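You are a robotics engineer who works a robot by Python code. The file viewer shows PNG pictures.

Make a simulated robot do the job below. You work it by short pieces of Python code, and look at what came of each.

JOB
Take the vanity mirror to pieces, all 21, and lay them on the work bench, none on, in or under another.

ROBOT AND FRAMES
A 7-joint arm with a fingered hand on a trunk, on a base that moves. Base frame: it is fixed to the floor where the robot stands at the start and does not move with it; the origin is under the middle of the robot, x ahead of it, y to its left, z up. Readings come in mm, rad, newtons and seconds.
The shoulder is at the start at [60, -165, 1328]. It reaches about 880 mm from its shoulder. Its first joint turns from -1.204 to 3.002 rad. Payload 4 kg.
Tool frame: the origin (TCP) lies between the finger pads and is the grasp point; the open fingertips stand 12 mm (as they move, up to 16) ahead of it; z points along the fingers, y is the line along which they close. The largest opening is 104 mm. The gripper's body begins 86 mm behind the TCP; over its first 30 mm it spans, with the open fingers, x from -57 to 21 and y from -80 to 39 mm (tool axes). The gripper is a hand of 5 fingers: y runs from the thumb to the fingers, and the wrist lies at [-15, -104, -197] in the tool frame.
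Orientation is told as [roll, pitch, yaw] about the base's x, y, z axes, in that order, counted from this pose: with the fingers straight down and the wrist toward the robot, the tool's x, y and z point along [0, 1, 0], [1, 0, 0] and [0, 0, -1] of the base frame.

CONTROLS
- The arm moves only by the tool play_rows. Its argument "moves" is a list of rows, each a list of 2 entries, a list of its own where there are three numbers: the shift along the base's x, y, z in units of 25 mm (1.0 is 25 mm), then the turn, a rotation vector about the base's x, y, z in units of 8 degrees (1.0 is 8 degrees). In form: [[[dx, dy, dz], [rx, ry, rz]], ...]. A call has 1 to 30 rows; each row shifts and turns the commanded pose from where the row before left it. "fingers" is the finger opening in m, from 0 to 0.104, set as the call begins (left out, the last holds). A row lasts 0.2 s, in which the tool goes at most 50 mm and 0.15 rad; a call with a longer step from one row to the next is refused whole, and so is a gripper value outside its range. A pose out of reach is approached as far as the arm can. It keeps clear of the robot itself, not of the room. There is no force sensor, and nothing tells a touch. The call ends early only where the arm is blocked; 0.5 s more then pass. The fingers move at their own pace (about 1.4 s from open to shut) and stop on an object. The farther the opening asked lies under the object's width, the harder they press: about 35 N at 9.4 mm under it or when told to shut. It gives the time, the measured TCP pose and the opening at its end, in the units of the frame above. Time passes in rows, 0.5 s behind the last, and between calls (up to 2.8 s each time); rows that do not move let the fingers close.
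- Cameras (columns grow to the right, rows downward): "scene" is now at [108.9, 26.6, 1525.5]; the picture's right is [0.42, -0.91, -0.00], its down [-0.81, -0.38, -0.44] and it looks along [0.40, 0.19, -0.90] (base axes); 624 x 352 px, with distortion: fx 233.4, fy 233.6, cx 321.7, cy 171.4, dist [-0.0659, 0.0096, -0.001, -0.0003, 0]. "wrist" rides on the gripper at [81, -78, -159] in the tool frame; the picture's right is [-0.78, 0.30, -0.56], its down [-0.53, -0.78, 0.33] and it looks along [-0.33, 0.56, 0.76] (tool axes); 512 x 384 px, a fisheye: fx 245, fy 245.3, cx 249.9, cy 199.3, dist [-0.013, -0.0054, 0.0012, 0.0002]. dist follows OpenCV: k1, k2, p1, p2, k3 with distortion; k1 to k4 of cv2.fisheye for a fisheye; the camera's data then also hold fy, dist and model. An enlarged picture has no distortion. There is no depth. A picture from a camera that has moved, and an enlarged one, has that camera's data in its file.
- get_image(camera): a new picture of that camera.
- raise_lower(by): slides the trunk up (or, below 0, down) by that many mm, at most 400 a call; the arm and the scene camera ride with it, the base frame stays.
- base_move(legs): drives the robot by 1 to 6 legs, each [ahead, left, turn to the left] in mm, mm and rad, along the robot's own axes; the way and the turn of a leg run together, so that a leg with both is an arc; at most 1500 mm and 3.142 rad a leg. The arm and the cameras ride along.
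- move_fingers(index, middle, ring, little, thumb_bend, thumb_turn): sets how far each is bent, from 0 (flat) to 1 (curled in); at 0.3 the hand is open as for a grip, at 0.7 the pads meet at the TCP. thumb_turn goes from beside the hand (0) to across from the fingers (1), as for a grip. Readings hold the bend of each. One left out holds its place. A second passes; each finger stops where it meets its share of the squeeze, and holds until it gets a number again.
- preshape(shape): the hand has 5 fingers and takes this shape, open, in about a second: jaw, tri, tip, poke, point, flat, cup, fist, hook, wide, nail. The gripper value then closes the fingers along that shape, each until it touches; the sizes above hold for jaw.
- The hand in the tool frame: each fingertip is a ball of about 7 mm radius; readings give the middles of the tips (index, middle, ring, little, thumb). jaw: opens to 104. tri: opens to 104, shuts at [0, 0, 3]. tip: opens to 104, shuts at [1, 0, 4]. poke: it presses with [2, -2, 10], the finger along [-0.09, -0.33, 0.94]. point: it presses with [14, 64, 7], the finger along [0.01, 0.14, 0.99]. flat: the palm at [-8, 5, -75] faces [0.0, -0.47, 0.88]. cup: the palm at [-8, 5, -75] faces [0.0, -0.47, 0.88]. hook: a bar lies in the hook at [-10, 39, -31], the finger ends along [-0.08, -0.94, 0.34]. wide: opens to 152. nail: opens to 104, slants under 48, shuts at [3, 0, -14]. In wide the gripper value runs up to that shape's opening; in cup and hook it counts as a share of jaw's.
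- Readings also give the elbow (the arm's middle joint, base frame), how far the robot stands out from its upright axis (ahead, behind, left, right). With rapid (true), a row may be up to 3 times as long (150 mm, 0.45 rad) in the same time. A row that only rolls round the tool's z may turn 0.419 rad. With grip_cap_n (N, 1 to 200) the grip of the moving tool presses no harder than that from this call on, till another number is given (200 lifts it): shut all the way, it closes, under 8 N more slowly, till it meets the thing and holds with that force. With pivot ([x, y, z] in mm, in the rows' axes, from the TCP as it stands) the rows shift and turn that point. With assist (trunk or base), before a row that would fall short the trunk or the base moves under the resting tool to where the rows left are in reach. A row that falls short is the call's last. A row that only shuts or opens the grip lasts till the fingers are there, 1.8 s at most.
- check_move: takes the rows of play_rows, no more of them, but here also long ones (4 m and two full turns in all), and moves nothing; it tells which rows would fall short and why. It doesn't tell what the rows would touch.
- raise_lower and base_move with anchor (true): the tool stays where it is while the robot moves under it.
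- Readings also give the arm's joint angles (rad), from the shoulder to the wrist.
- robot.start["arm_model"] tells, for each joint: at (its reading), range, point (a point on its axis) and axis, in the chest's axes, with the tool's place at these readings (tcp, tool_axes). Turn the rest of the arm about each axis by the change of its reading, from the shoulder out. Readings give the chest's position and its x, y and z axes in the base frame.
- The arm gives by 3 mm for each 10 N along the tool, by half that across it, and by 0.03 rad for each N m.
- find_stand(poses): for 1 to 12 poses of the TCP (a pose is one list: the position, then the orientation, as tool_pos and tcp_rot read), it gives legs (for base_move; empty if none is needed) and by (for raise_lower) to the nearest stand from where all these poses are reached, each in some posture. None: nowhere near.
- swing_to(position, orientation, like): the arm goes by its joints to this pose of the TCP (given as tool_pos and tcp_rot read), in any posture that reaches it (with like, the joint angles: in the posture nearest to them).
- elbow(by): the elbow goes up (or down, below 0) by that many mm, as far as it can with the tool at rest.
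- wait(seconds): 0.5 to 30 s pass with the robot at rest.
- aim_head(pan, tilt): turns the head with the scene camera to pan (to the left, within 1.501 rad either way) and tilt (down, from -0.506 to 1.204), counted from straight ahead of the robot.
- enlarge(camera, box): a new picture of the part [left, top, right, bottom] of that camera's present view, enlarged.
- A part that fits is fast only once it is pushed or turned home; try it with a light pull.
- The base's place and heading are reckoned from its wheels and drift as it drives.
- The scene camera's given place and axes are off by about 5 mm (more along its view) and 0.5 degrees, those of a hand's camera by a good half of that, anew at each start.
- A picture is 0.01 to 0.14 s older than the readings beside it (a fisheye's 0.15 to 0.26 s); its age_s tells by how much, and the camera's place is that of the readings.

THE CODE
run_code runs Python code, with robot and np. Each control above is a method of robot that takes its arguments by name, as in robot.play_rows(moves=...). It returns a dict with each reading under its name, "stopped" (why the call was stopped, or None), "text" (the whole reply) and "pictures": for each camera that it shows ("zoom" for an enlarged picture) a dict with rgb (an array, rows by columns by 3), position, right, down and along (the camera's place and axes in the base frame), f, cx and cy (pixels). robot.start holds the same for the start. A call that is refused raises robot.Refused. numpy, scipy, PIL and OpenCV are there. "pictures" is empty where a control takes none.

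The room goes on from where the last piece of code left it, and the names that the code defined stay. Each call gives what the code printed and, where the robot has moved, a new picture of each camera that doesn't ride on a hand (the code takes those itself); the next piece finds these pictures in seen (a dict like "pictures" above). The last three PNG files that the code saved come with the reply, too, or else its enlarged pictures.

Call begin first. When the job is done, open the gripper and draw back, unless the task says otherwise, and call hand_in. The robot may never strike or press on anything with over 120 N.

Request:
begin()

```text
The code runs in /workdir/runs/start0.
time_s: 0.0
tool_pos: [263.2, 167.9, 993.6]
tcp_rot: [-0.001, 0.0, 0.002]
opening: 103.7
shape: jaw
bend: [0.3, 0.3, 0.3, 0.3, 0.3, 0.97]
fingertips: [[5.6, 57.8, 3.2], [-11.1, 59.0, 3.5], [-27.2, 58.6, 0.6], [-43.0, 56.7, -19.2], [-0.7, -59.1, 1.8]]
joint angles: [0.105, -0.147, -1.292, 2.11, -0.623, -2.002, 0.953]
elbow: [99.9, -93.4, 999.5]
trunk travel left (down, up): [-823.0, 87.0]
robot x, y, heading: [3.0, 2.0, 0.002]
stands out: [340.0, 240.0, 240.0, 240.0]
chest position: [1.0, -0.1, 1329.1]
chest axes: [[1.0, 0.0, -0.0007], [0.0, 1.0, 0.0002], [0.0007, -0.0002, 1.0]]
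head pan, tilt: [0.436, 1.114]
at 0 s; pictures: scene
```

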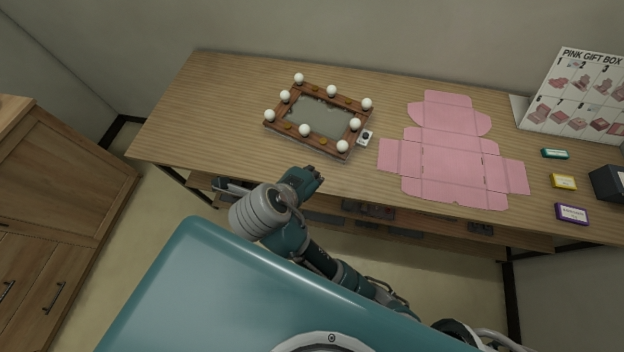

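```python
print(robot.start.keys())
for k,v in robot.start.items():
    if k not in ('pictures',): print(k, v)
r=robot.enlarge(camera='scene', box=[250,60,390,170])
print(r['text'])
z=r['pictures']['zoom']; print({k:v for k,v in z.items() if k!='rgb'}, z['rgb'].shape)
r=robot.get_image(camera='wrist')
print(r['text'])
w=r['pictures']['wrist']; print({k:v for k,v in w.items() if k!='rgb'})
from PIL import Image
Image.fromarray(z['rgb']).save('z.png'); Image.fromarray(w['rgb']).save('w.png')
```

```text
dict_keys(['stopped', 'text', 'time_s', 'tool_pos', 'tcp_rot', 'opening', 'shape', 'bend', 'fingertips', 'joint angles', 'elbow', 'trunk travel left (down, up)', 'robot x, y, heading', 'stands out', 'chest position', 'chest axes', 'head pan, tilt', 'pictures', 'arm_model'])
stopped None
text time_s: 0.0
tool_pos: [263.2, 167.9, 993.6]
tcp_rot: [-0.001, 0.0, 0.002]
opening: 103.7
shape: jaw
bend: [0.3, 0.3, 0.3, 0.3, 0.3, 0.97]
fingertips: [[5.6, 57.8, 3.2], [-11.1, 59.0, 3.5], [-27.2, 58.6, 0.6], [-43.0, 56.7, -19.2], [-0.7, -59.1, 1.8]]
joint angles: [0.105, -0.147, -1.292, 2.11, -0.623, -2.002, 0.953]
elbow: [99.9, -93.4, 999.5]
trunk travel left (down, up): [-823.0, 87.0]
robot x, y, heading: [3.0, 2.0, 0.002]
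stands out: [340.0, 240.0, 240.0, 240.0]
chest position: [1.0, -0.1, 1329.1]
chest axes: [[1.0, 0.0, -0.0007], [0.0, 1.0, 0.0002], [0.0007, -0.0002, 1.0]]
head pan, tilt: [0.436, 1.114]
time_s 0.0
tool_pos [263.2, 167.9, 993.6]
tcp_rot [-0.001, 0.0, 0.002]
opening 103.7
shape jaw
bend [0.3, 0.3, 0.3, 0.3, 0.3, 0.97]
fingertips [[5.6, 57.8, 3.2], [-11.1, 59.0, 3.5], [-27.2, 58.6, 0.6], [-43.0, 56.7, -19.2], [-0.7, -59.1, 1.8]]
joint angles [0.105, -0.147, -1.292, 2.11, -0.623, -2.002, 0.953]
elbow [99.9, -93.4, 999.5]
trunk travel left (down, up) [-823.0, 87.0]
robot x, y, heading [3.0, 2.0, 0.002]
stands out [340.0, 240.0, 240.0, 240.0]
chest position [1.0, -0.1, 1329.1]
chest axes [[1.0, 0.0, -0.0007], [0.0, 1.0, 0.0002], [0.0007, -0.0002, 1.0]]
head pan, tilt [0.436, 1.114]
arm_model {'at': [0.10472, -0.14713, -1.29189, 2.11063, -0.62238, -2.00172, 0.9526], 'range': [[-1.15192, 2.96706], [-0.40143, 2.56563], [-2.56563, 2.56563], [0.03491, 2.51327], [-2.86234, 2.86234], [-2.00713, 2.00713], [-3.00197, 3.00197]], 'point': [[59.0, -94.7, 0.0], [59.0, -164.7, 0.0], [69.7, -149.8, -100.4], [99.6, -95.9, -331.1], [121.3, -7.8, -279.6], [158.0, 153.4, -138.1], [191.1, 153.4, -182.0]], 'axis': [[0.0, -1.0, 0.0002], [-0.9944, 0.0, -0.1053], [0.1042, 0.1464, -0.9837], [0.9603, -0.2723, 0.0612], [0.1685, 0.7405, 0.6506], [0.6505, -0.5794, 0.491], [0.6024, 0.0, -0.7982]], 'slides': [False, False, False, False, False, False, False], 'tcp': [262.6, 168.4, -335.2], 'tool_axes': [[-0.0001, 1.0, -0.0001], [1.0, 0.0001, 0.0008], [0.0008, -0.0001, -1.0]]}
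3.13 times; it has an f, cx and cy of its own
{'position': array([ 108.9,   26.6, 1525.5]), 'right': array([ 4.226e-01, -9.063e-01, -5.000e-04]), 'down': array([-0.8134, -0.379 , -0.4413]), 'along': array([ 0.3998,  0.187 , -0.8973]), 'f': 729.4, 'cx': 317.2, 'cy': 354.5, 'age_s': 0.101} (350, 624, 3)
taken
{'position': array([ 185.4,  247.1, 1153.4]), 'right': array([ 0.2962, -0.7765,  0.5562]), 'down': array([-0.7765, -0.5348, -0.3331]), 'along': array([ 0.5561, -0.3333, -0.7614]), 'f': 245.0, 'cx': 249.9, 'cy': 199.3, 'fy': 245.3, 'dist': array([-0.013 , -0.0054,  0.0012,  0.0002]), 'model': 'fisheye', 'age_s': 0.18}
at 0 s; pictures: z.png, w.png
```

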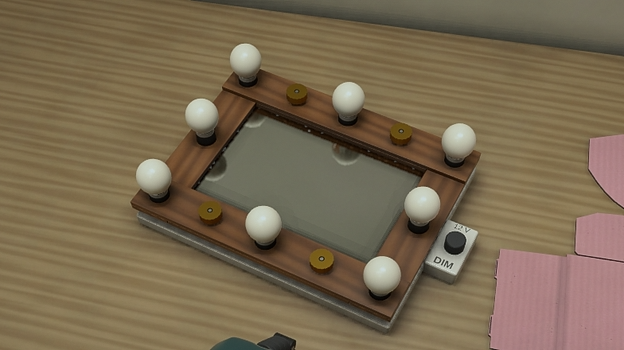

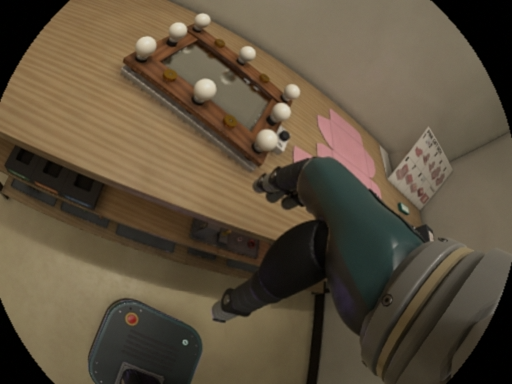

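```python
import cv2, time
from PIL import Image
from scipy.spatial.transform import Rotation as Rot
def save(rgb,name,scale=1):
    if scale!=1: rgb=cv2.resize(rgb,None,fx=scale,fy=scale,interpolation=cv2.INTER_CUBIC)
    Image.fromarray(rgb).save(name)
def zoom(cam,box,name=None,scale=2):
    r=robot.enlarge(camera=cam,box=box); z=r['pictures']['zoom']
    if name: save(z['rgb'],name,scale)
    return z
def ray(p,u,v):
    K=np.array([[p['f'],0,p['cx']],[0,p.get('fy',p['f']),p['cy']],[0,0,1.]])
    pt=np.array([[[u,v]]],dtype=float)
    if 'dist' in p and p['dist'] is not None:
        if p.get('model')=='fisheye': n=cv2.fisheye.undistortPoints(pt,K,np.array(p['dist'],float))[0,0]
        else: n=cv2.undistortPoints(pt,K,np.array(p['dist'],float))[0,0]
    else: n=[(u-p['cx'])/p['f'],(v-p['cy'])/p.get('fy',p['f'])]
    d=n[0]*np.array(p['right'])+n[1]*np.array(p['down'])+np.array(p['along'])
    return np.array(p['position'],float),d/np.linalg.norm(d)
def hit(p,u,v,z):
    o,d=ray(p,u,v); return o+d*(z-o[2])/d[2]
def proj(p,P):
    P=np.atleast_2d(np.array(P,float))-np.array(p['position'])
    c=np.stack([P@np.array(p['right']),P@np.array(p['down']),P@np.array(p['along'])],1)
    K=np.array([[p['f'],0,p['cx']],[0,p.get('fy',p['f']),p['cy']],[0,0,1.]])
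    if 'dist' in p and p['dist'] is not None:
        if p.get('model')=='fisheye': uv=cv2.fisheye.projectPoints(c[None],np.zeros(3),np.zeros(3),K,np.array(p['dist'],float))[0][0]
        else: uv=cv2.projectPoints(c,np.zeros(3),np.zeros(3),K,np.array(p['dist'],float))[0][:,0]
    else: uv=np.stack([c[:,0]/c[:,2]*p['f']+p['cx'],c[:,1]/c[:,2]*p.get('fy',p['f'])+p['cy']],1)
    return uv
def tri(rays):
    A=np.zeros((3,3));b=np.zeros(3)
    for o,d in rays:
        M=np.eye(3)-np.outer(d,d);A+=M;b+=M@o
    P=np.linalg.solve(A,b)
    return P,[round(float(np.linalg.norm(np.cross(P-o,d))),1) for o,d in rays]
np.set_printoptions(precision=3,suppress=True,linewidth=150)
z0=z; w0=w; s0=robot.start['pictures']['scene']
print({k:v for k,v in s0.items() if k!='rgb'})
a=zoom('scene',[255,68,359,127],'a.png')
b=zoom('scene',[285,105,389,164],'b.png')
c=zoom('wrist',[110,0,320,175],'c.png')
```

```text
{'position': array([ 108.9,   26.6, 1525.5]), 'right': array([ 0.423, -0.906, -0.001]), 'down': array([-0.813, -0.379, -0.441]), 'along': array([ 0.4  ,  0.187, -0.897]), 'f': 233.4, 'cx': 321.7, 'cy': 171.4, 'fy': 233.6, 'dist': array([-0.066,  0.01 , -0.001, -0.   ,  0.   ]), 'model': 'radial', 'age_s': 0.101}
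at 0 s; pictures: a.png, b.png, c.png
```

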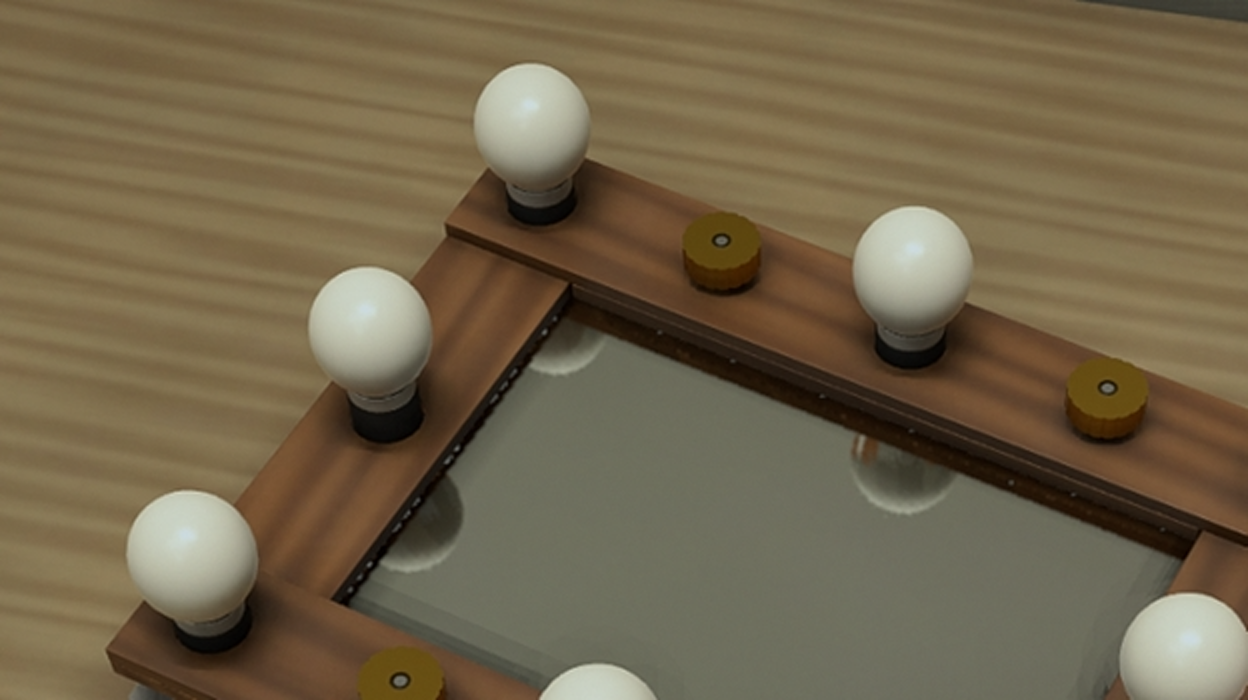

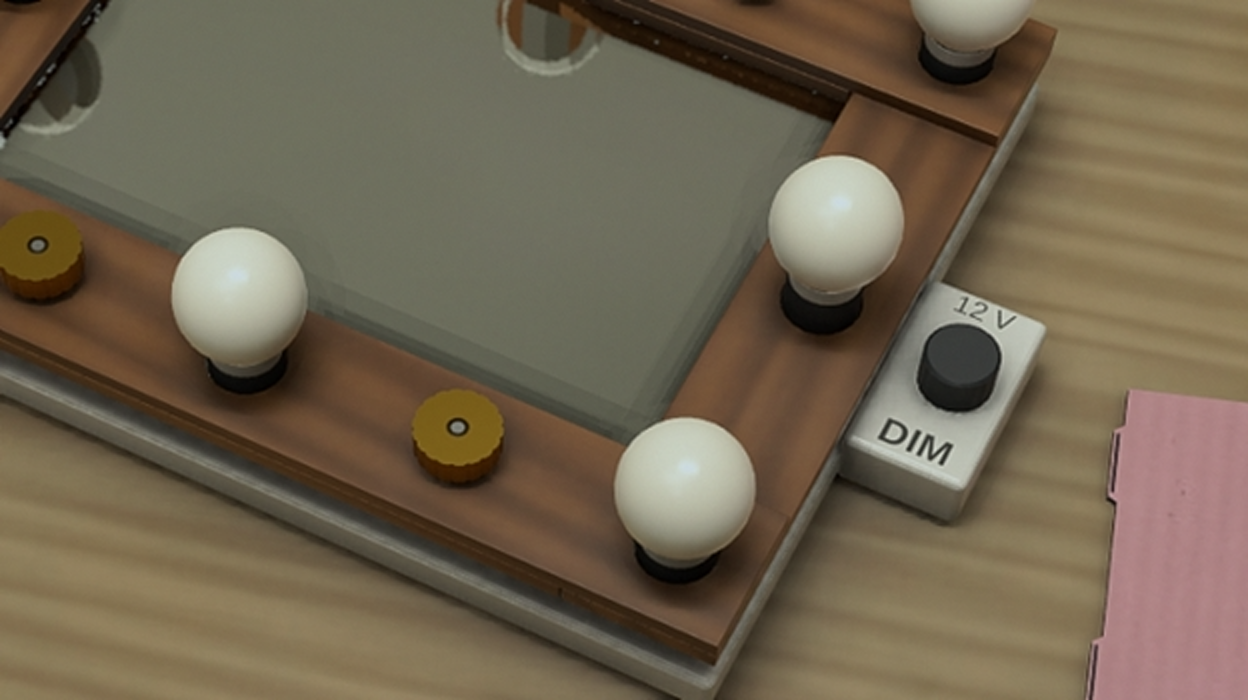

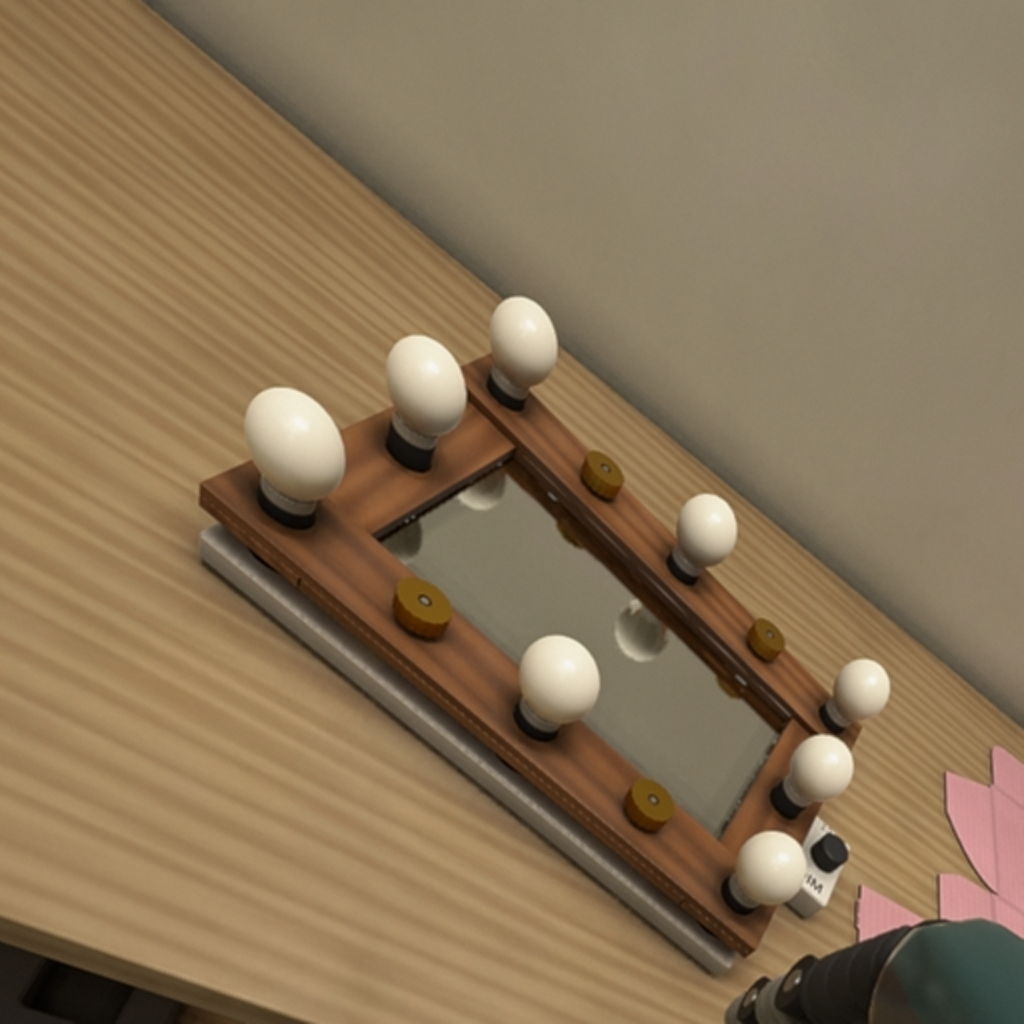

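```python
S={'FL':(245.5,59),'ML':(201.5,115),'NL':(153.5,176),'FM':(348.5,98),'NM':(263.5,223),'FR':(458.5,140),'MR':(422,204),'NR':(382,274),
'nFL':(296.5,91),'nFR':(401,131),'nNL':(210,210),'nNR':(321.5,258.5),'cornNL':(130.5,203.5),'cornNR':(391,317),'baseNR':(387,333)}
W={'FL':(523,340),'ML':(426,385),'NL':(295,444),'FM':(706,530),'NM':(559,679),'FR':(861,688),'MR':(821,767),'NR':(771,868),
'nFL':(605,468),'nFR':(768,637),'nNL':(425,600),'nNR':(653,800),'cornNL':(200,485),'cornNR':(757,945),'baseNR':(722,975)}
for k in S:
    P,e=tri([ray(z0,*S[k]),ray(c,W[k][0]/2,W[k][1]/2)]); print(k,P,e)
```

```text
FL [712.493 402.562 894.332] [1.3, 1.3]
ML [610.983 406.732 895.284] [1.0, 1.0]
NL [510.086 410.657 897.047] [0.6, 0.6]
FM [710.91  266.7   890.275] [0.7, 0.7]
NM [509.873 277.502 889.881] [0.6, 0.6]
FR [706.993 128.472 888.492] [0.1, 0.1]
MR [607.093 133.843 886.647] [0.4, 0.4]
NR [507.257 138.913 884.916] [0.5, 0.5]
nFL [709.549 334.152 874.839] [0.7, 0.7]
nFR [709.524 197.362 868.482] [0.9, 0.9]
nNL [508.553 343.573 877.07 ] [0.4, 0.4]
nNR [507.947 208.406 869.277] [0.9, 0.9]
cornNL [481.126 429.    873.427] [0.1, 0.1]
cornNR [483.198 116.348 854.201] [2.7, 2.7]
baseNR [480.457 116.39  820.84 ] [1.7, 1.7]
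at 0 s; pictures: none, as the robot has not moved
```

```python
for uv in [(194,49),(125,155),(400,198),(623,247),(515,96),(378,140),(376,170),(425,90),(408,103),(402,195),(530,193)]:
    print(uv,hit(s0,*uv,812))
r=robot.aim_head(pan=0.6,tilt=0.8); s1=robot.get_image(camera='scene')['pictures']['scene']; save(s1['rgb'],'a.png',2)
r=robot.aim_head(pan=-0.5,tilt=0.8); s2=robot.get_image(camera='scene')['pictures']['scene']; save(s2['rgb'],'b.png',2)
print(s1['position'],s2['position'])
r=robot.aim_head(pan=0.436,tilt=0.9); print(r['text'])
```

```text
(194, 49) [ 761.608 1010.356  812.   ]
(125, 155) [179.918 863.365 812.   ]
(400, 198) [446.977 -96.299 812.   ]
(623, 247) [ 589.005 -816.979  812.   ]
(515, 96) [1104.583 -426.44   812.   ]
(378, 140) [630.123  42.316 812.   ]
(376, 170) [510.259   8.749 812.   ]
(425, 90) [956.36  -58.015 812.   ]
(408, 103) [853.343 -11.111 812.   ]
(402, 195) [459.772 -99.306 812.   ]
(530, 193) [ 652.949 -506.998  812.   ]
[ 119.7   46.7 1548.7] [ 124.2  -40.1 1548.7]
time_s: 4.6
tool_pos: [263.5, 167.9, 993.5]
tcp_rot: [-0.001, 0.002, 0.002]
opening: 103.7
shape: jaw
bend: [0.3, 0.3, 0.3, 0.3, 0.3, 0.97]
fingertips: [[5.6, 57.8, 3.2], [-11.1, 59.0, 3.5], [-27.2, 58.6, 0.6], [-43.0, 56.7, -19.2], [-0.7, -59.1, 1.8]]
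joint angles: [0.105, -0.147, -1.29, 2.11, -0.621, -2.002, 0.953]
elbow: [99.9, -93.4, 999.5]
trunk travel left (down, up): [-823.0, 87.0]
robot x, y, heading: [3.0, 2.0, 0.002]
stands out: [340.0, 240.0, 240.0, 240.0]
chest position: [1.0, -0.1, 1329.1]
chest axes: [[1.0, 0.0, -0.0007], [0.0, 1.0, 0.0002], [0.0007, -0.0002, 1.0]]
head pan, tilt: [0.436, 0.899]
at 5 s; pictures: scene, a.png, b.png
```

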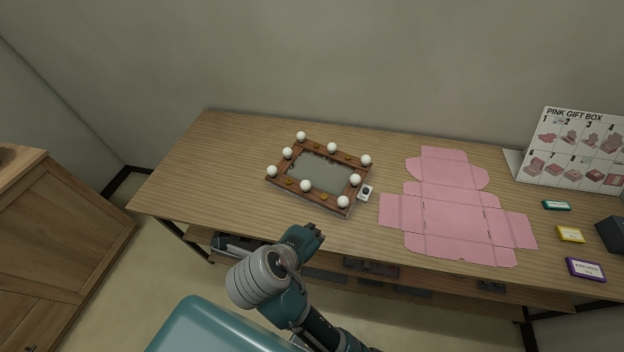

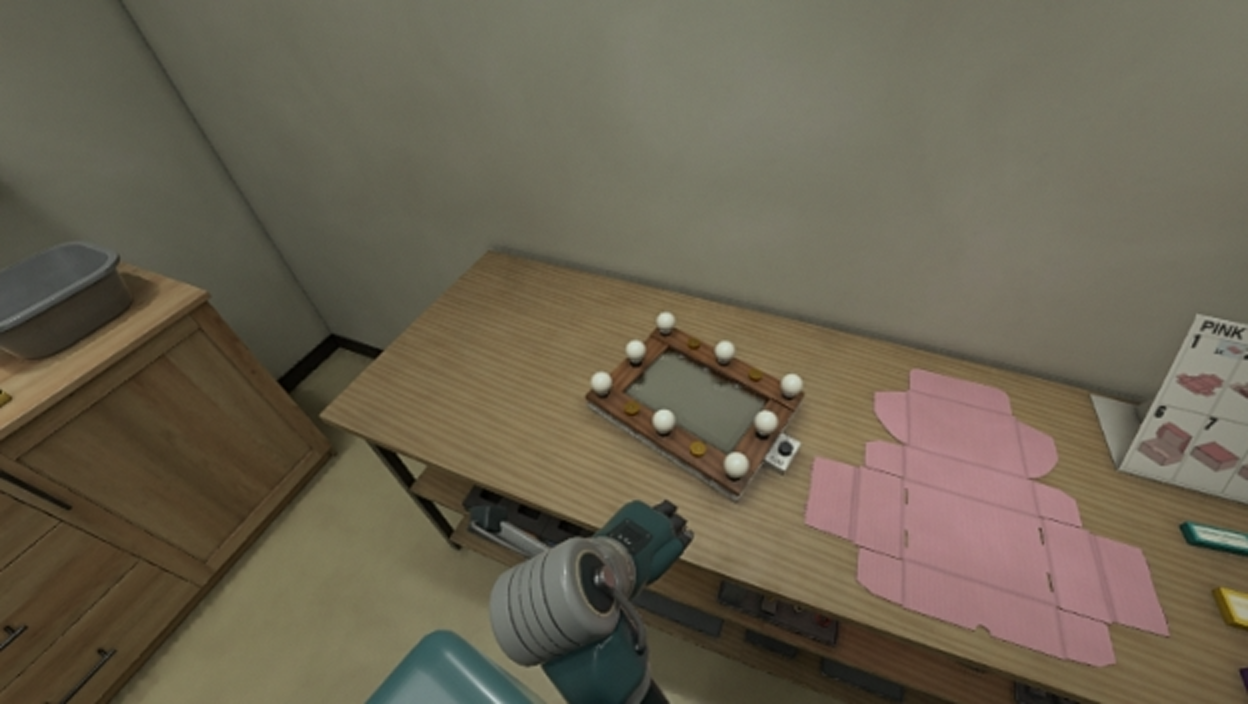

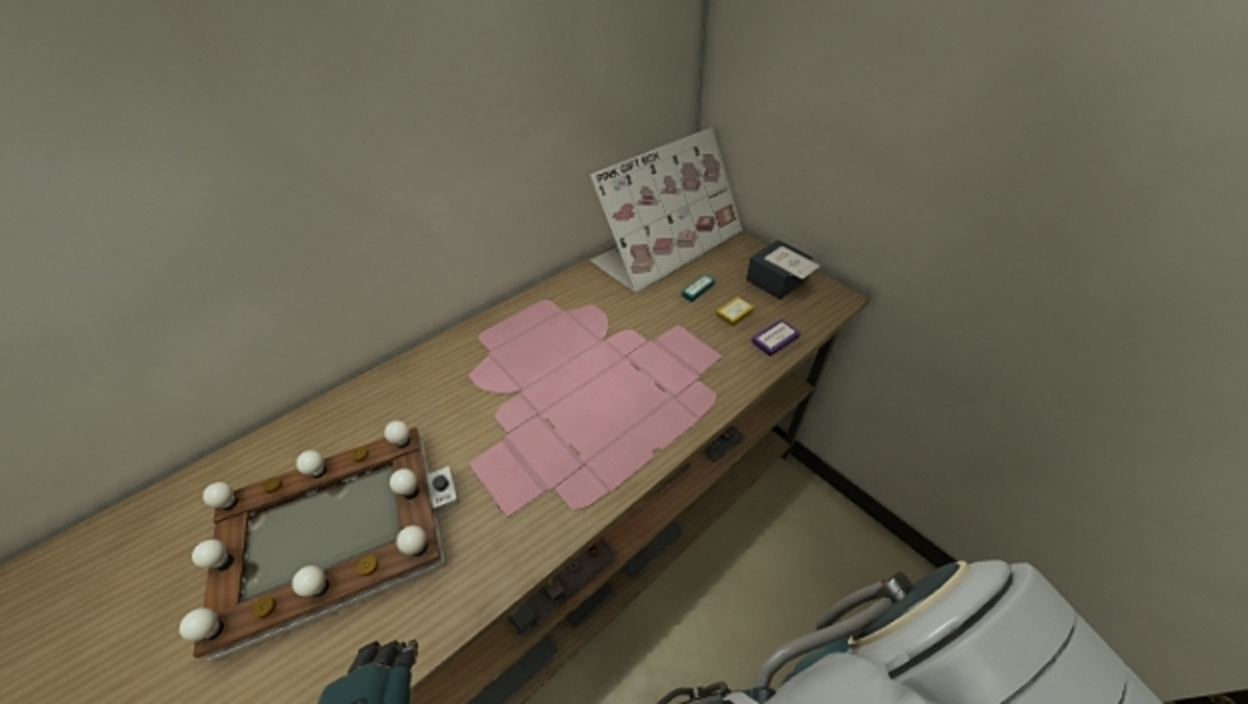

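```python
AM=robot.start['arm_model']
q0=np.array(AM['at']); RNG=np.array(AM['range']); PT=np.array(AM['point']); AX=np.array(AM['axis']); AX/=np.linalg.norm(AX,axis=1)[:,None]
TCP0=np.array(AM['tcp']); R0m=np.array(AM['tool_axes']).T
RD=np.array([[0,1,0],[1,0,0],[0,0,-1.]]).T
def rodr(a,t):
    K=np.array([[0,-a[2],a[1]],[a[2],0,-a[0]],[-a[1],a[0],0]]); return np.eye(3)+np.sin(t)*K+(1-np.cos(t))*K@K
def fk(q):
    R=np.eye(3);t=np.zeros(3);ps=[];axs=[]
    for i in range(7):
        ps.append(R@PT[i]+t);axs.append(R@AX[i])
        Ri=rodr(AX[i],q[i]-q0[i]); ti=PT[i]-Ri@PT[i]
        t=R@ti+t;R=R@Ri
    return R@TCP0+t,R@R0m,np.array(ps),np.array(axs)
def ik(p,R,q,it=60):
    q=q.copy()
    for _ in range(it):
        pp,RR,ps,axs=fk(q)
        e=np.r_[(p-pp)/300,Rot.from_matrix(R@RR.T).as_rotvec()]
        if np.linalg.norm(e)<1e-3: return q,True
        J=np.vstack([np.cross(axs,pp-ps).T/300,axs.T])
        for k in range(3):
            dq=J.T@np.linalg.solve(J@J.T+1e-3*np.eye(6),e)
            bad=((q>=RNG[:,1]-0.031)&(dq>0))|((q<=RNG[:,0]+0.031)&(dq<0))
            if not bad.any():break
            J[:,bad]=0
        m=np.abs(dq).max()
        if m>0.3:dq*=0.3/m
        q=np.clip(q+dq,RNG[:,0]+0.03,RNG[:,1]-0.03)
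    return q,False
def RofRPY(rpy): return Rot.from_euler('xyz',rpy).as_matrix()@RD
def yawrange(p):
    q,ok=ik(np.array(p,float),RofRPY([0,0,0.5]),np.array([0.6,0.3,-0.5,1.5,-0.6,-1.2,0.9]),200)
    if not ok: return None
    out=[]
    for s in(-1,1):
        qq=q.copy();y=0.5
        while abs(y)<7:
            q2,ok=ik(np.array(p,float),RofRPY([0,0,y+s*0.1]),qq,30)
            if not ok:break
            qq=q2;y+=s*0.1
        out.append(round(y,1))
    return out
for dz in(-300,-400,-480):
  for x in(350,450,550,650):
    print(dz,x,[yawrange([x,y,dz]) for y in(-400,-250,-100,50,200)])
```

```text
-300 350 [[-2.3, 3.4], [0.3, 4.2], None, [-0.6, 4.8], [-0.1, 4.0]]
-300 450 [[-2.5, 3.2], [-1.9, 3.8], [-1.1, 4.2], [-0.7, 4.3], [-0.3, 3.3]]
-300 550 [[-3.1, 2.7], [-2.3, 3.4], [-1.3, 3.7], [-0.9, 3.7], [-0.9, 2.3]]
-300 650 [[-2.1, 1.1], [-2.3, 1.7], [-2.1, 2.0], [-1.4, 1.9], [-0.4, 1.5]]
-400 350 [[-4.6, 2.0], [-2.0, 4.4], [-1.6, 5.0], [-1.1, 4.8], [-0.6, 3.8]]
-400 450 [[-2.6, 3.1], [-2.2, 3.8], [-1.6, 4.2], [-1.1, 4.2], [-0.7, 3.0]]
-400 550 [[-3.0, 1.8], [-3.5, 3.2], [-1.8, 3.6], [-1.3, 2.8], [-0.7, 2.1]]
-400 650 [[-1.9, 0.9], [-2.0, 1.5], [-1.8, 1.7], [-1.2, 1.7], [-0.2, 1.2]]
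-480 350 [None, [-2.4, 4.4], [-1.9, 5.0], [-1.4, 4.8], [-0.9, 3.5]]
-480 450 [[-2.8, 3.0], [-3.9, 3.7], [-2.0, 4.1], [-1.5, 4.1], [-0.9, 2.6]]
-480 550 [[-2.6, 1.4], [-3.0, 2.4], [-2.8, 2.8], [-1.8, 2.3], [-0.5, 1.8]]
-480 650 [[-1.6, 0.6], [-1.7, 1.2], [-1.5, 1.4], [-0.9, 1.3], [0.2, 0.7]]
at 5 s; pictures: none, as the robot has not moved
```

```python
for uv in [(322,414),(490,250),(900,622),(1100,690),(800,327),(1090,394)]:
    print('s1',uv,hit(s1,uv[0]/2,uv[1]/2,812))
for uv in [(870,299),(415,685),(745,232),(0,570)]:
    print('s2',uv,hit(s2,uv[0]/2,uv[1]/2,812))
print(tri([ray(s0,125,155),ray(s1,161,207)]))
for uv in [(0,134),(100,171),(200,210),(280,236)]:
    print('w',uv,hit(w0,*uv,812))
for zz in (200,300):
  for uv in [(108,304),(125,298),(160,311),(193,325),(202,340),(196,375),(88,358)]:
    print('base',uv,hit(w0,*uv,zz))
zoom('wrist',[0,120,330,384],'a.png',1.5);
```

```text
s1 (322, 414) [189.219 863.37  812.   ]
s1 (490, 250) [ 763.665 1002.202  812.   ]
s1 (900, 622) [ 457.661 -166.35   812.   ]
s1 (1100, 690) [ 518.971 -424.939  812.   ]
s1 (800, 327) [953.654 184.35  812.   ]
s1 (1090, 394) [1114.665 -406.343  812.   ]
s2 (870, 299) [ 618.019 -943.471  812.   ]
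s2 (415, 685) [341.695 185.703 812.   ]
s2 (745, 232) [1003.531 -850.758  812.   ]
s2 (0, 570) [796.459 772.127 812.   ]
(array([185.618, 875.716, 801.175]), [4.6, 4.6])
w (0, 134) [268.161 525.874 812.   ]
w (100, 171) [323.42  336.248 812.   ]
w (200, 210) [361.798 171.857 812.   ]
w (280, 236) [403.878  12.181 812.   ]
base (108, 304) [139.829 203.938 200.   ]
base (125, 298) [192.621 155.703 200.   ]
base (160, 311) [209.386  13.303 200.   ]
base (193, 325) [ 211.373 -133.534  200.   ]
base (202, 340) [ 165.096 -193.763  200.   ]
base (196, 375) [   8.268 -223.766  200.   ]
base (88, 358) [-93.458 196.211 200.   ]
base (108, 304) [144.609 208.465 300.   ]
base (125, 298) [191.863 165.289 300.   ]
base (160, 311) [206.87   37.826 300.   ]
base (193, 325) [208.649 -93.61  300.   ]
base (202, 340) [ 167.225 -147.522  300.   ]
base (196, 375) [  26.847 -174.378  300.   ]
base (88, 358) [-64.209 201.548 300.   ]
at 5 s; pictures: a.png
```

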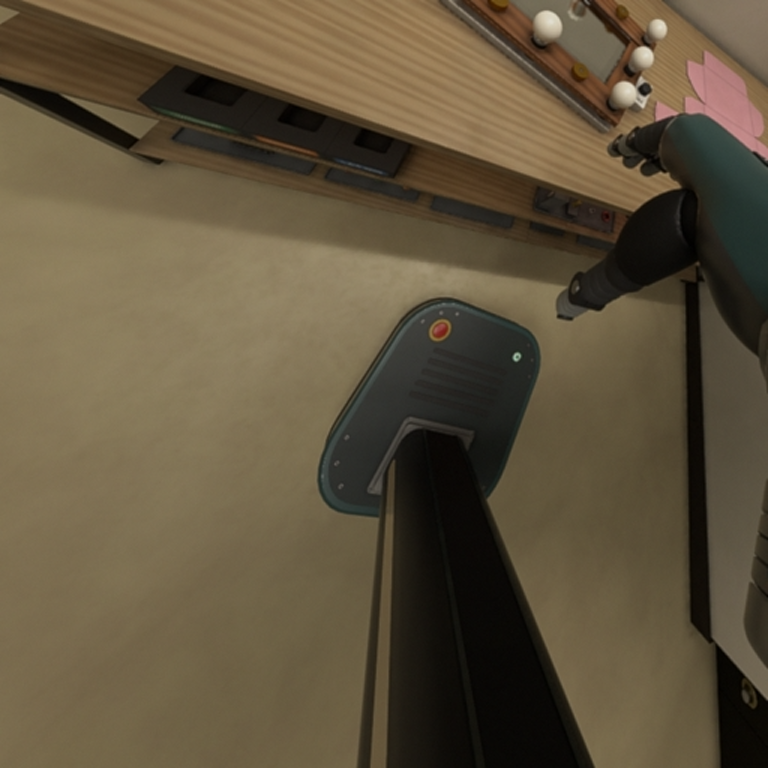

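```python
r=robot.base_move(legs=[[0,0,0.231],[0,298,0],[105,0,0]]); print(r['text'])
r=robot.aim_head(pan=-0.3,tilt=0.95)
```

```text
time_s: 8.9
tool_pos: [251.8, 543.9, 991.7]
tcp_rot: [-0.002, 0.002, 0.238]
opening: 103.6
shape: jaw
bend: [0.3, 0.3, 0.3, 0.3, 0.3, 0.97]
fingertips: [[5.6, 57.8, 3.2], [-11.1, 59.0, 3.5], [-27.2, 58.6, 0.6], [-43.0, 56.7, -19.2], [-0.7, -59.1, 1.8]]
joint angles: [0.105, -0.147, -1.29, 2.11, -0.621, -2.0, 0.951]
elbow: [154.0, 247.9, 999.1]
trunk travel left (down, up): [-823.0, 87.0]
robot x, y, heading: [31.8, 316.5, 0.236]
stands out: [341.0, 240.0, 240.0, 240.0]
chest position: [35.3, 318.5, 1328.6]
chest axes: [[0.9719, 0.2354, -0.0012], [-0.2354, 0.9719, 0.0002], [0.0012, 0.0001, 1.0]]
head pan, tilt: [0.436, 0.899]
at 10 s; pictures: scene
```

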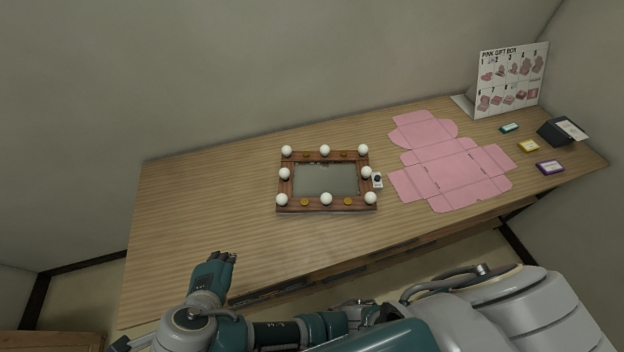

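```python
LAST={'r':r}
def upd(r):
    LAST['r']=r
    if r.get('stopped'): print('STOPPED:',r['stopped'])
    return r
def pose():
    r=LAST['r']; return np.array(r['tool_pos'],float),RofRPY(r['tcp_rot'])
def st():
    r=LAST['r']; print('t',r['time_s'],'pos',r['tool_pos'],'rot',r['tcp_rot'],'open',r['opening'],'q',r['joint angles'],'elb',r['elbow'],'chest',r['chest position'])
def mkrows(dp,rv,v=40,w=0.14):
    n=int(max(1,np.ceil(np.linalg.norm(dp)/v),np.ceil(np.linalg.norm(rv)/w)))
    return [[list(np.array(dp,float)/n/25),list(np.degrees(np.array(rv,float))/n/8)] for _ in range(n)]
def play(rows,**kw):
    for i in range(0,len(rows),30):
        r=upd(robot.play_rows(moves=[[[float(x) for x in a],[float(x) for x in b]] for a,b in rows[i:i+30]],**kw))
        if r.get('stopped'): break
    return r
def rel(dp=(0,0,0),rv=(0,0,0),v=40,w=0.14,**kw): return play(mkrows(dp,rv,v,w),**kw)
def rows_to(p,rpy,v=40,w=0.14):
    p0,R0=pose()
    if rpy is None: rv=np.zeros(3)
    else: rv=Rot.from_matrix((RofRPY(rpy) if np.ndim(rpy)==1 else rpy)@R0.T).as_rotvec()
    return mkrows(np.array(p,float)-p0,rv,v,w)
def goto(p,rpy=None,v=40,w=0.14,fix=0,**kw):
    r=play(rows_to(p,rpy,v,w),**kw)
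    for _ in range(fix):
        if r.get('stopped'): break
        if np.linalg.norm(pose()[0]-p)<0.6: break
        r=play(rows_to(p,rpy,v,w))
    return r
def chk(p,rpy):
    r=robot.check_move(moves=[[[float(x) for x in a],[float(x) for x in b]] for a,b in rows_to(p,rpy)[:30]]); return r['text']
def img(cam): return robot.get_image(camera=cam)['pictures'][cam]
print(chk([480,260,1050],[0,0,0.3]))
r=goto([480,260,1050],[0,0,0.3]); print(r['text']); print(r['pictures'].keys())
w=img('wrist'); save(w['rgb'],'a.png',2)
```

```text
every row is in reach
fingertips at the last pose, as now bent (base frame): [[533.0, 282.0, 1048.0], [539.0, 267.0, 1047.0], [544.0, 250.0, 1051.0], [546.0, 235.0, 1070.0], [423.0, 242.0, 1049.0]]
time_s: 13.3
tool_pos: [478.5, 260.4, 1050.7]
tcp_rot: [0.006, 0.002, 0.298]
opening: 103.6
shape: jaw
bend: [0.3, 0.3, 0.3, 0.3, 0.3, 0.97]
fingertips: [[5.6, 57.8, 3.2], [-11.1, 59.0, 3.5], [-27.2, 58.6, 0.6], [-43.0, 56.7, -19.2], [-0.7, -59.1, 1.8]]
joint angles: [0.15, 0.503, -0.178, 2.435, 0.384, -1.789, 0.461]
elbow: [231.7, 30.1, 1035.1]
joints allow a turn about the tool's z of: [0.349, -4.189]
trunk travel left (down, up): [-823.0, 87.0]
robot x, y, heading: [32.2, 316.6, 0.236]
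stands out: [496.0, 240.0, 240.0, 399.0]
chest position: [38.3, 316.1, 1327.8]
chest axes: [[0.9719, 0.2353, -0.0014], [-0.2353, 0.9719, 0.0025], [0.0019, -0.0021, 1.0]]
head pan, tilt: [-0.3, 0.948]
dict_keys([])
at 13 s; pictures: scene, a.png
```

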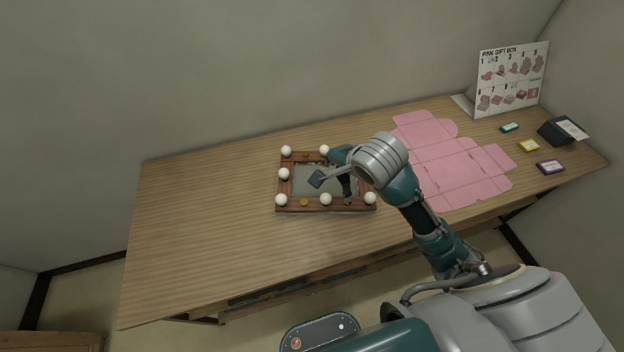

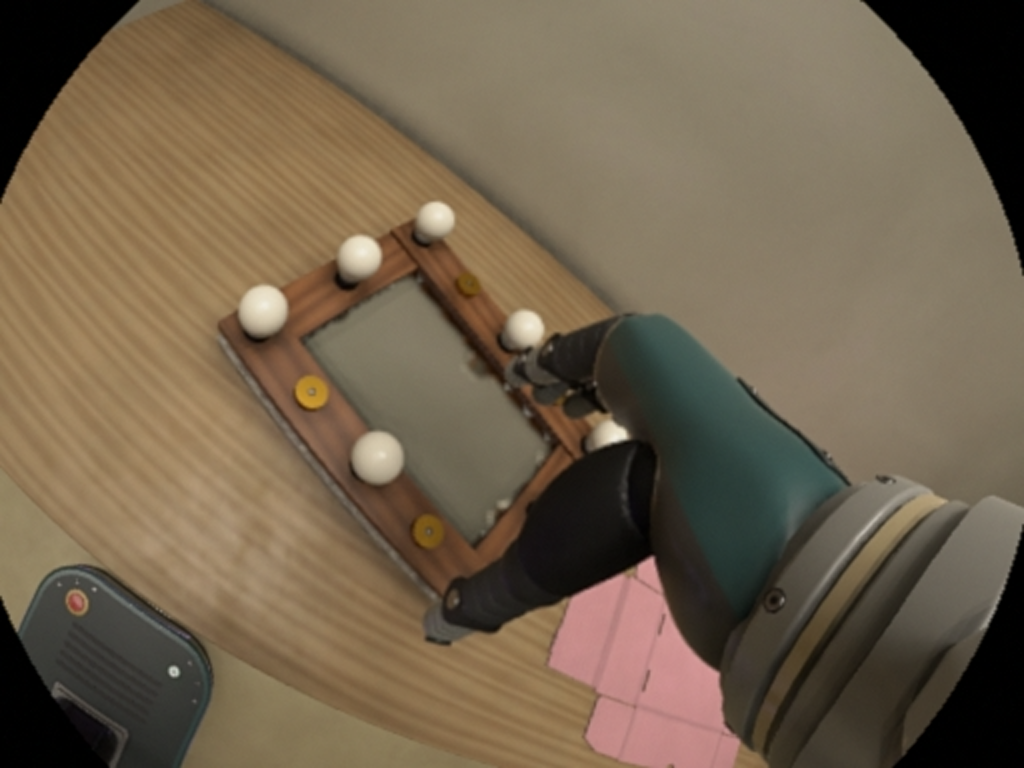

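```python
G={'FL':(712,403,890),'ML':(611,407,890),'NL':(510,411,890),'FM':(711,267,890),'NM':(510,277,890),'FR':(707,128,890),'MR':(607,134,890),'NR':(507,139,890),
'nFL':(709,334,870),'nFR':(709,197,870),'nNL':(508,343,870),'nNR':(508,208,870)}
def zoomat(cam,P,half,p=None):
    p=p or img(cam); u,v=proj(p,P)[0]; H,Wd=p['rgb'].shape[:2]
    hy=half*(H/Wd if cam=='scene' else 1)
    box=[u-half,v-hy,u+half,v+hy]
    if box[0]<0 or box[1]<0 or box[2]>Wd or box[3]>H: return None
    return zoom(cam,[float(x) for x in box])
VIEWS=[]
def collect():
    w=img('wrist'); d={'w':w,'pose':pose(),'z':{}}
    for k,P in G.items():
        if (np.array(P)-w['position'])@w['along']<50: continue
        try: z=zoomat('wrist',P,32,w)
        except robot.Refused as e: z=None
        if z is not None: d['z'][k]=z
    VIEWS.append(d); return d
def sheet(ims,name,cols=4,size=256):
    ims=[cv2.resize(i,(size,int(size*ims[0].shape[0]/ims[0].shape[1])),interpolation=cv2.INTER_AREA) for i in ims]
    while len(ims)%cols: ims.append(np.zeros_like(ims[0]))
    save(np.vstack([np.hstack(ims[i:i+cols]) for i in range(0,len(ims),cols)]),name)
d=collect(); sheet([z['rgb'] for z in d['z'].values()],'a.png'); print(list(d['z']), d['z']['FL']['rgb'].shape, {k:v for k,v in d['z']['FL'].items() if k!='rgb'})
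for p,rpy in [([560,150,1020],[0,0,0.3]),([600,300,1020],[0,0,1.2]),([600,200,1020],[0,0,2.0]),([530,250,1020],[0,0,2.8]),([520,330,1020],[0,0,1.6])]:
    goto(p,rpy); st(); collect()
sheet([v['w']['rgb'] for v in VIEWS],'b.png',3,512)
```

```text
['FL', 'ML', 'NL', 'FM', 'NM', 'FR', 'MR', 'NR', 'nFL', 'nFR', 'nNL', 'nNR'] (512, 512, 3) {'position': array([ 381.5,  311.9, 1211.1]), 'right': array([ 0.513, -0.656,  0.553]), 'down': array([-0.585, -0.739, -0.335]), 'along': array([ 0.628, -0.151, -0.763]), 'f': 1644.3, 'cx': 524.3, 'cy': 849.3, 'age_s': 0.185}
t 14.7 pos [559.2, 147.5, 1017.6] rot [-0.003, 0.0, 0.299] open 103.6 q [0.044, 0.656, 0.117, 2.136, 0.634, -1.485, 0.195] elb [211.3, -21.0, 1059.8] chest [38.3, 315.6, 1327.9]
t 16.6 pos [602.2, 301.9, 1024.0] rot [-0.004, -0.002, 1.206] open 103.6 q [0.534, 0.564, -0.309, 1.742, 1.061, -1.487, -0.503] elb [334.9, 41.2, 1087.0] chest [39.8, 315.7, 1329.3]
t 18.4 pos [598.0, 197.6, 1018.8] rot [0.004, -0.002, 2.004] open 103.6 q [0.703, 0.717, -0.401, 1.375, 1.504, -1.81, -1.415] elb [361.9, 1.8, 1142.2] chest [38.1, 315.9, 1329.4]
t 20.0 pos [531.5, 250.3, 1019.2] rot [-0.001, 0.003, 2.791] open 103.6 q [0.984, 0.75, -0.99, 1.482, 1.756, -1.892, -1.838] elb [399.6, 9.9, 1192.1] chest [38.6, 315.1, 1328.5]
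t 22.3 pos [520.5, 332.6, 1018.5] rot [-0.002, -0.002, 1.6] open 103.6 q [0.826, 0.901, -0.949, 1.881, 1.503, -1.147, -0.606] elb [358.7, -36.5, 1185.8] chest [38.5, 315.9, 1329.1]
at 22 s; pictures: scene, a.png, b.png
```

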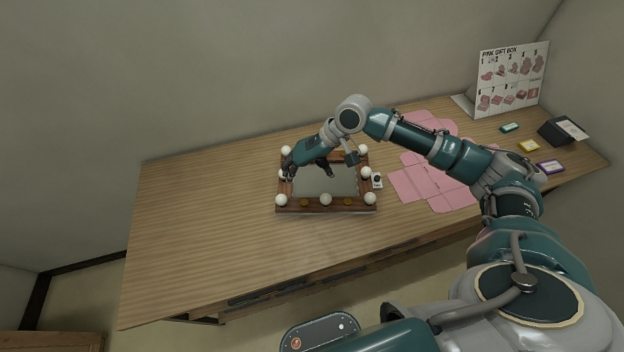

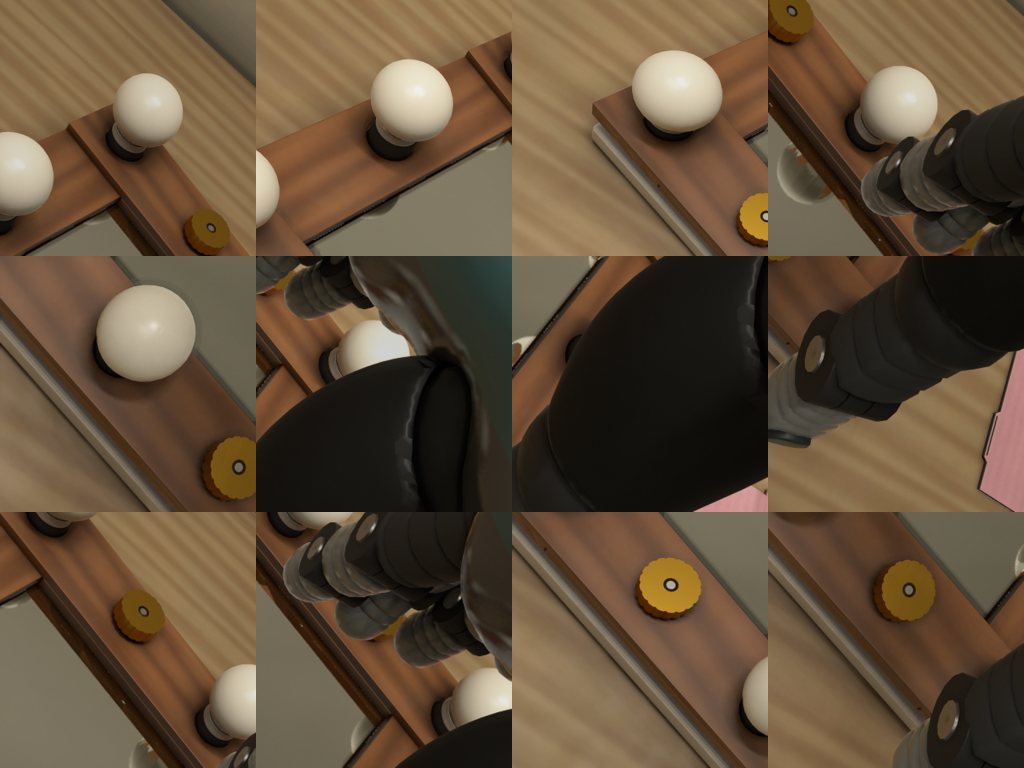

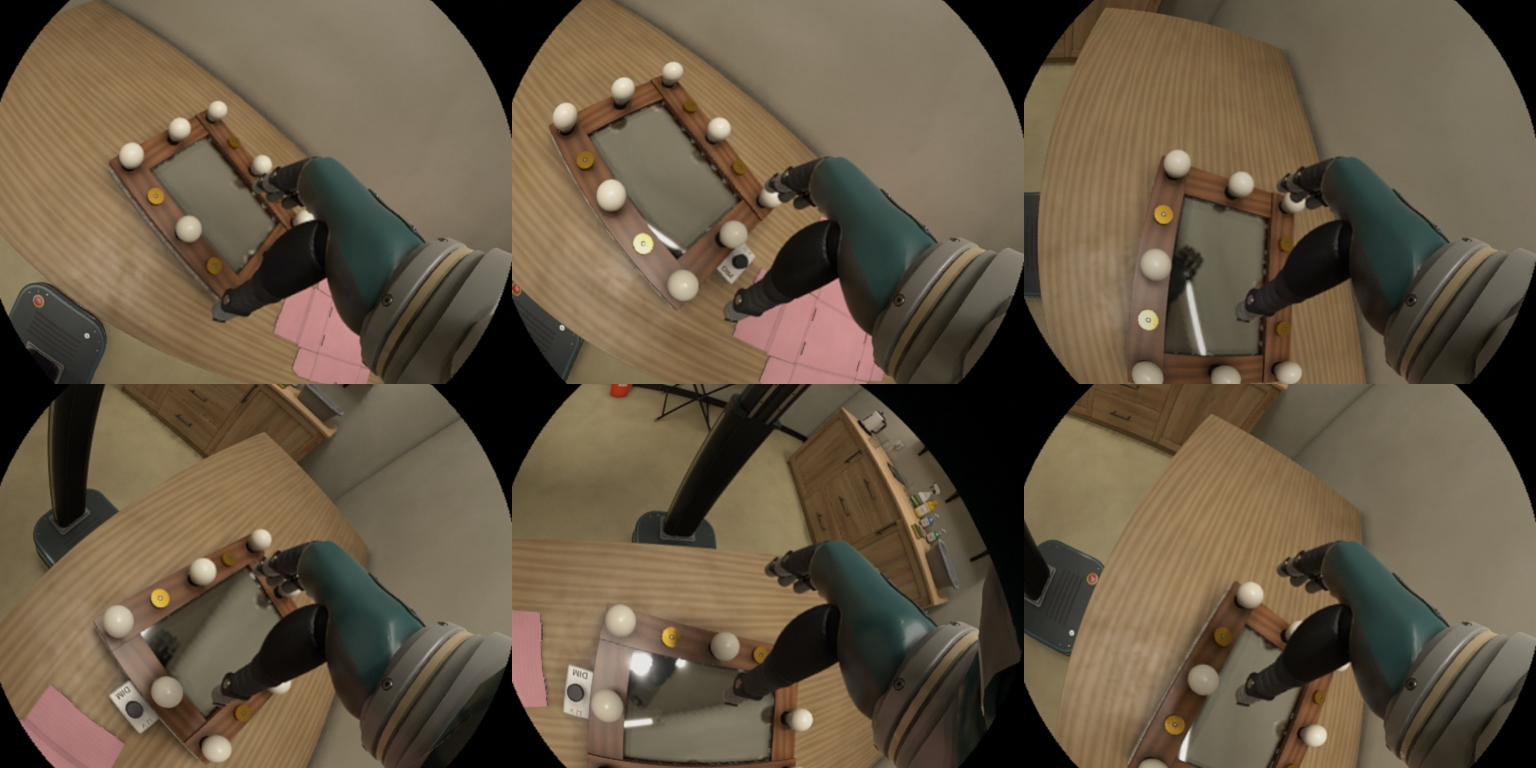

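```python
from scipy import ndimage as ndi
from scipy.optimize import least_squares
def find_stud(z):
    rgb=z['rgb']; hsv=cv2.cvtColor(cv2.GaussianBlur(rgb,(0,0),1.0),cv2.COLOR_RGB2HSV)
    m=((hsv[...,0]>=15)&(hsv[...,0]<=35)&(hsv[...,1]>150)&(hsv[...,2]>50))
    holes=ndi.binary_fill_holes(m)&~m
    lab,n=ndi.label(holes); best=None
    for i in range(1,n+1):
        yy,xx=np.nonzero(lab==i)
        if 80<len(xx)<3000:
            dd=np.hypot(xx.mean()-256,yy.mean()-256)
            ev=np.linalg.eigvalsh(np.cov(xx,yy)); fill=len(xx)/(4*np.pi*np.sqrt(ev.prod()))
            if fill>0.95 and (best is None or dd<best[0]): best=(dd,xx.mean(),yy.mean())
    return None if best is None else best[1:]
def rays_uv(z,uv):
    n=np.c_[(uv[:,0]-z['cx'])/z['f'],(uv[:,1]-z['cy'])/z['f'],np.ones(len(uv))]
    d=n@np.array([z['right'],z['down'],z['along']]); return d/np.linalg.norm(d,axis=1)[:,None]
def find_bulb(z,P=None,rad=17.5):
    rgb=z['rgb']; hsv=cv2.cvtColor(cv2.GaussianBlur(rgb,(0,0),1.0),cv2.COLOR_RGB2HSV)
    m=((hsv[...,1]<75)&(hsv[...,2]>135))
    m=ndi.binary_opening(m,iterations=3)
    lab,n=ndi.label(m)
    if n==0: return None
    H,Wd=m.shape
    best=None
    for i in range(1,n+1):
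        yy,xx=np.nonzero(lab==i)
        if len(xx)>3000:
            dd=np.hypot(xx.mean()-Wd/2,yy.mean()-H/2)
            if best is None or dd<best[0]: best=(dd,i,xx.mean(),yy.mean(),np.sqrt(len(xx)/np.pi))
    if best is None: return None
    _,i,cx,cy,r0=best
    g=cv2.GaussianBlur(rgb[...,2].astype(np.float32),(0,0),1.2)
    pts=[]
    for a in np.linspace(0,2*np.pi,120,endpoint=False):
        rr=np.arange(0.55*r0,1.6*r0,0.5); xs=cx+rr*np.cos(a); ys=cy+rr*np.sin(a)
        ok=(xs>1)&(xs<Wd-2)&(ys>1)&(ys<H-2)
        if ok.sum()<10: continue
        pr=ndi.map_coordinates(g,[ys[ok],xs[ok]],order=1); gr=np.gradient(pr); j=gr.argmin()
        if gr[j]<-1.5: pts.append((xs[ok][j],ys[ok][j]))
    if len(pts)<30: return None
    D=rays_uv(z,np.array(pts)); rng=np.random.default_rng(0); bi=None
    tol=1.2/z['f']
    for _ in range(300):
        s=D[rng.choice(len(D),3,replace=False)]
        try: a=np.linalg.solve(s,np.ones(3))
        except: continue
        ang=np.arccos(min(1,1/np.linalg.norm(a))); a/=np.linalg.norm(a)
        inl=np.abs(np.arccos(np.clip(D@a,-1,1))-ang)<tol
        if bi is None or inl.sum()>bi.sum(): bi=inl
    a=np.linalg.lstsq(D[bi],np.ones(bi.sum()),rcond=None)[0]; ang=np.arccos(1/np.linalg.norm(a)); a/=np.linalg.norm(a)
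    return a,ang,int(bi.sum())
OBS=[];ims=[]
for vi,v in enumerate(VIEWS):
    for k,z in v['z'].items():
        if k[0]=='n':
            s=find_stud(z)
            if s is None: continue
            OBS.append((vi,k,ray(z,*s)[1],None)); uv=s; rr=5
        else:
            s=find_bulb(z)
            if s is None or s[2]<70: continue
            OBS.append((vi,k,s[0],s[1])); uv=proj(z,z['position']+s[0]*300)[0]; rr=s[1]*z['f']
        im=z['rgb'].copy(); cv2.circle(im,(int(uv[0]),int(uv[1])),int(rr),(255,0,0),2); cv2.putText(im,f'{vi}{k}',(10,60),0,2,(0,255,0),4); ims.append(im)
sheet(ims,'a.png',8,160)
for k in G:
    rs=[(VIEWS[o[0]]['w']['position'],o[2]) for o in OBS if o[1]==k]
    if len(rs)>1: print(k,*tri(rs))
```

```text
FL [747.763 416.115 876.62 ] [0.2, 0.2]
ML [636.982 418.19  886.372] [1.0, 3.3, 5.6, 4.5]
NL [538.974 427.868 880.372] [1.3, 2.7, 4.0, 2.9, 1.6]
FM [737.832 272.962 878.002] [0.0, 0.0]
NM [528.278 285.57  882.993] [0.3, 2.7, 1.4, 3.1, 3.3]
MR [619.659 139.392 888.672] [0.2, 2.6, 2.7]
NR [520.523 144.962 887.109] [0.5, 2.2, 2.4]
nFL [744.867 347.357 857.887] [2.6, 2.1, 4.7, 1.1]
nFR [733.591 205.409 860.481] [3.5, 4.5, 2.6]
nNL [533.461 356.157 865.108] [0.7, 2.9, 5.5, 1.7, 4.7, 2.2]
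nNR [524.326 215.969 864.215] [0.4, 2.7, 1.7, 3.1, 3.6]
at 22 s; pictures: a.png
```

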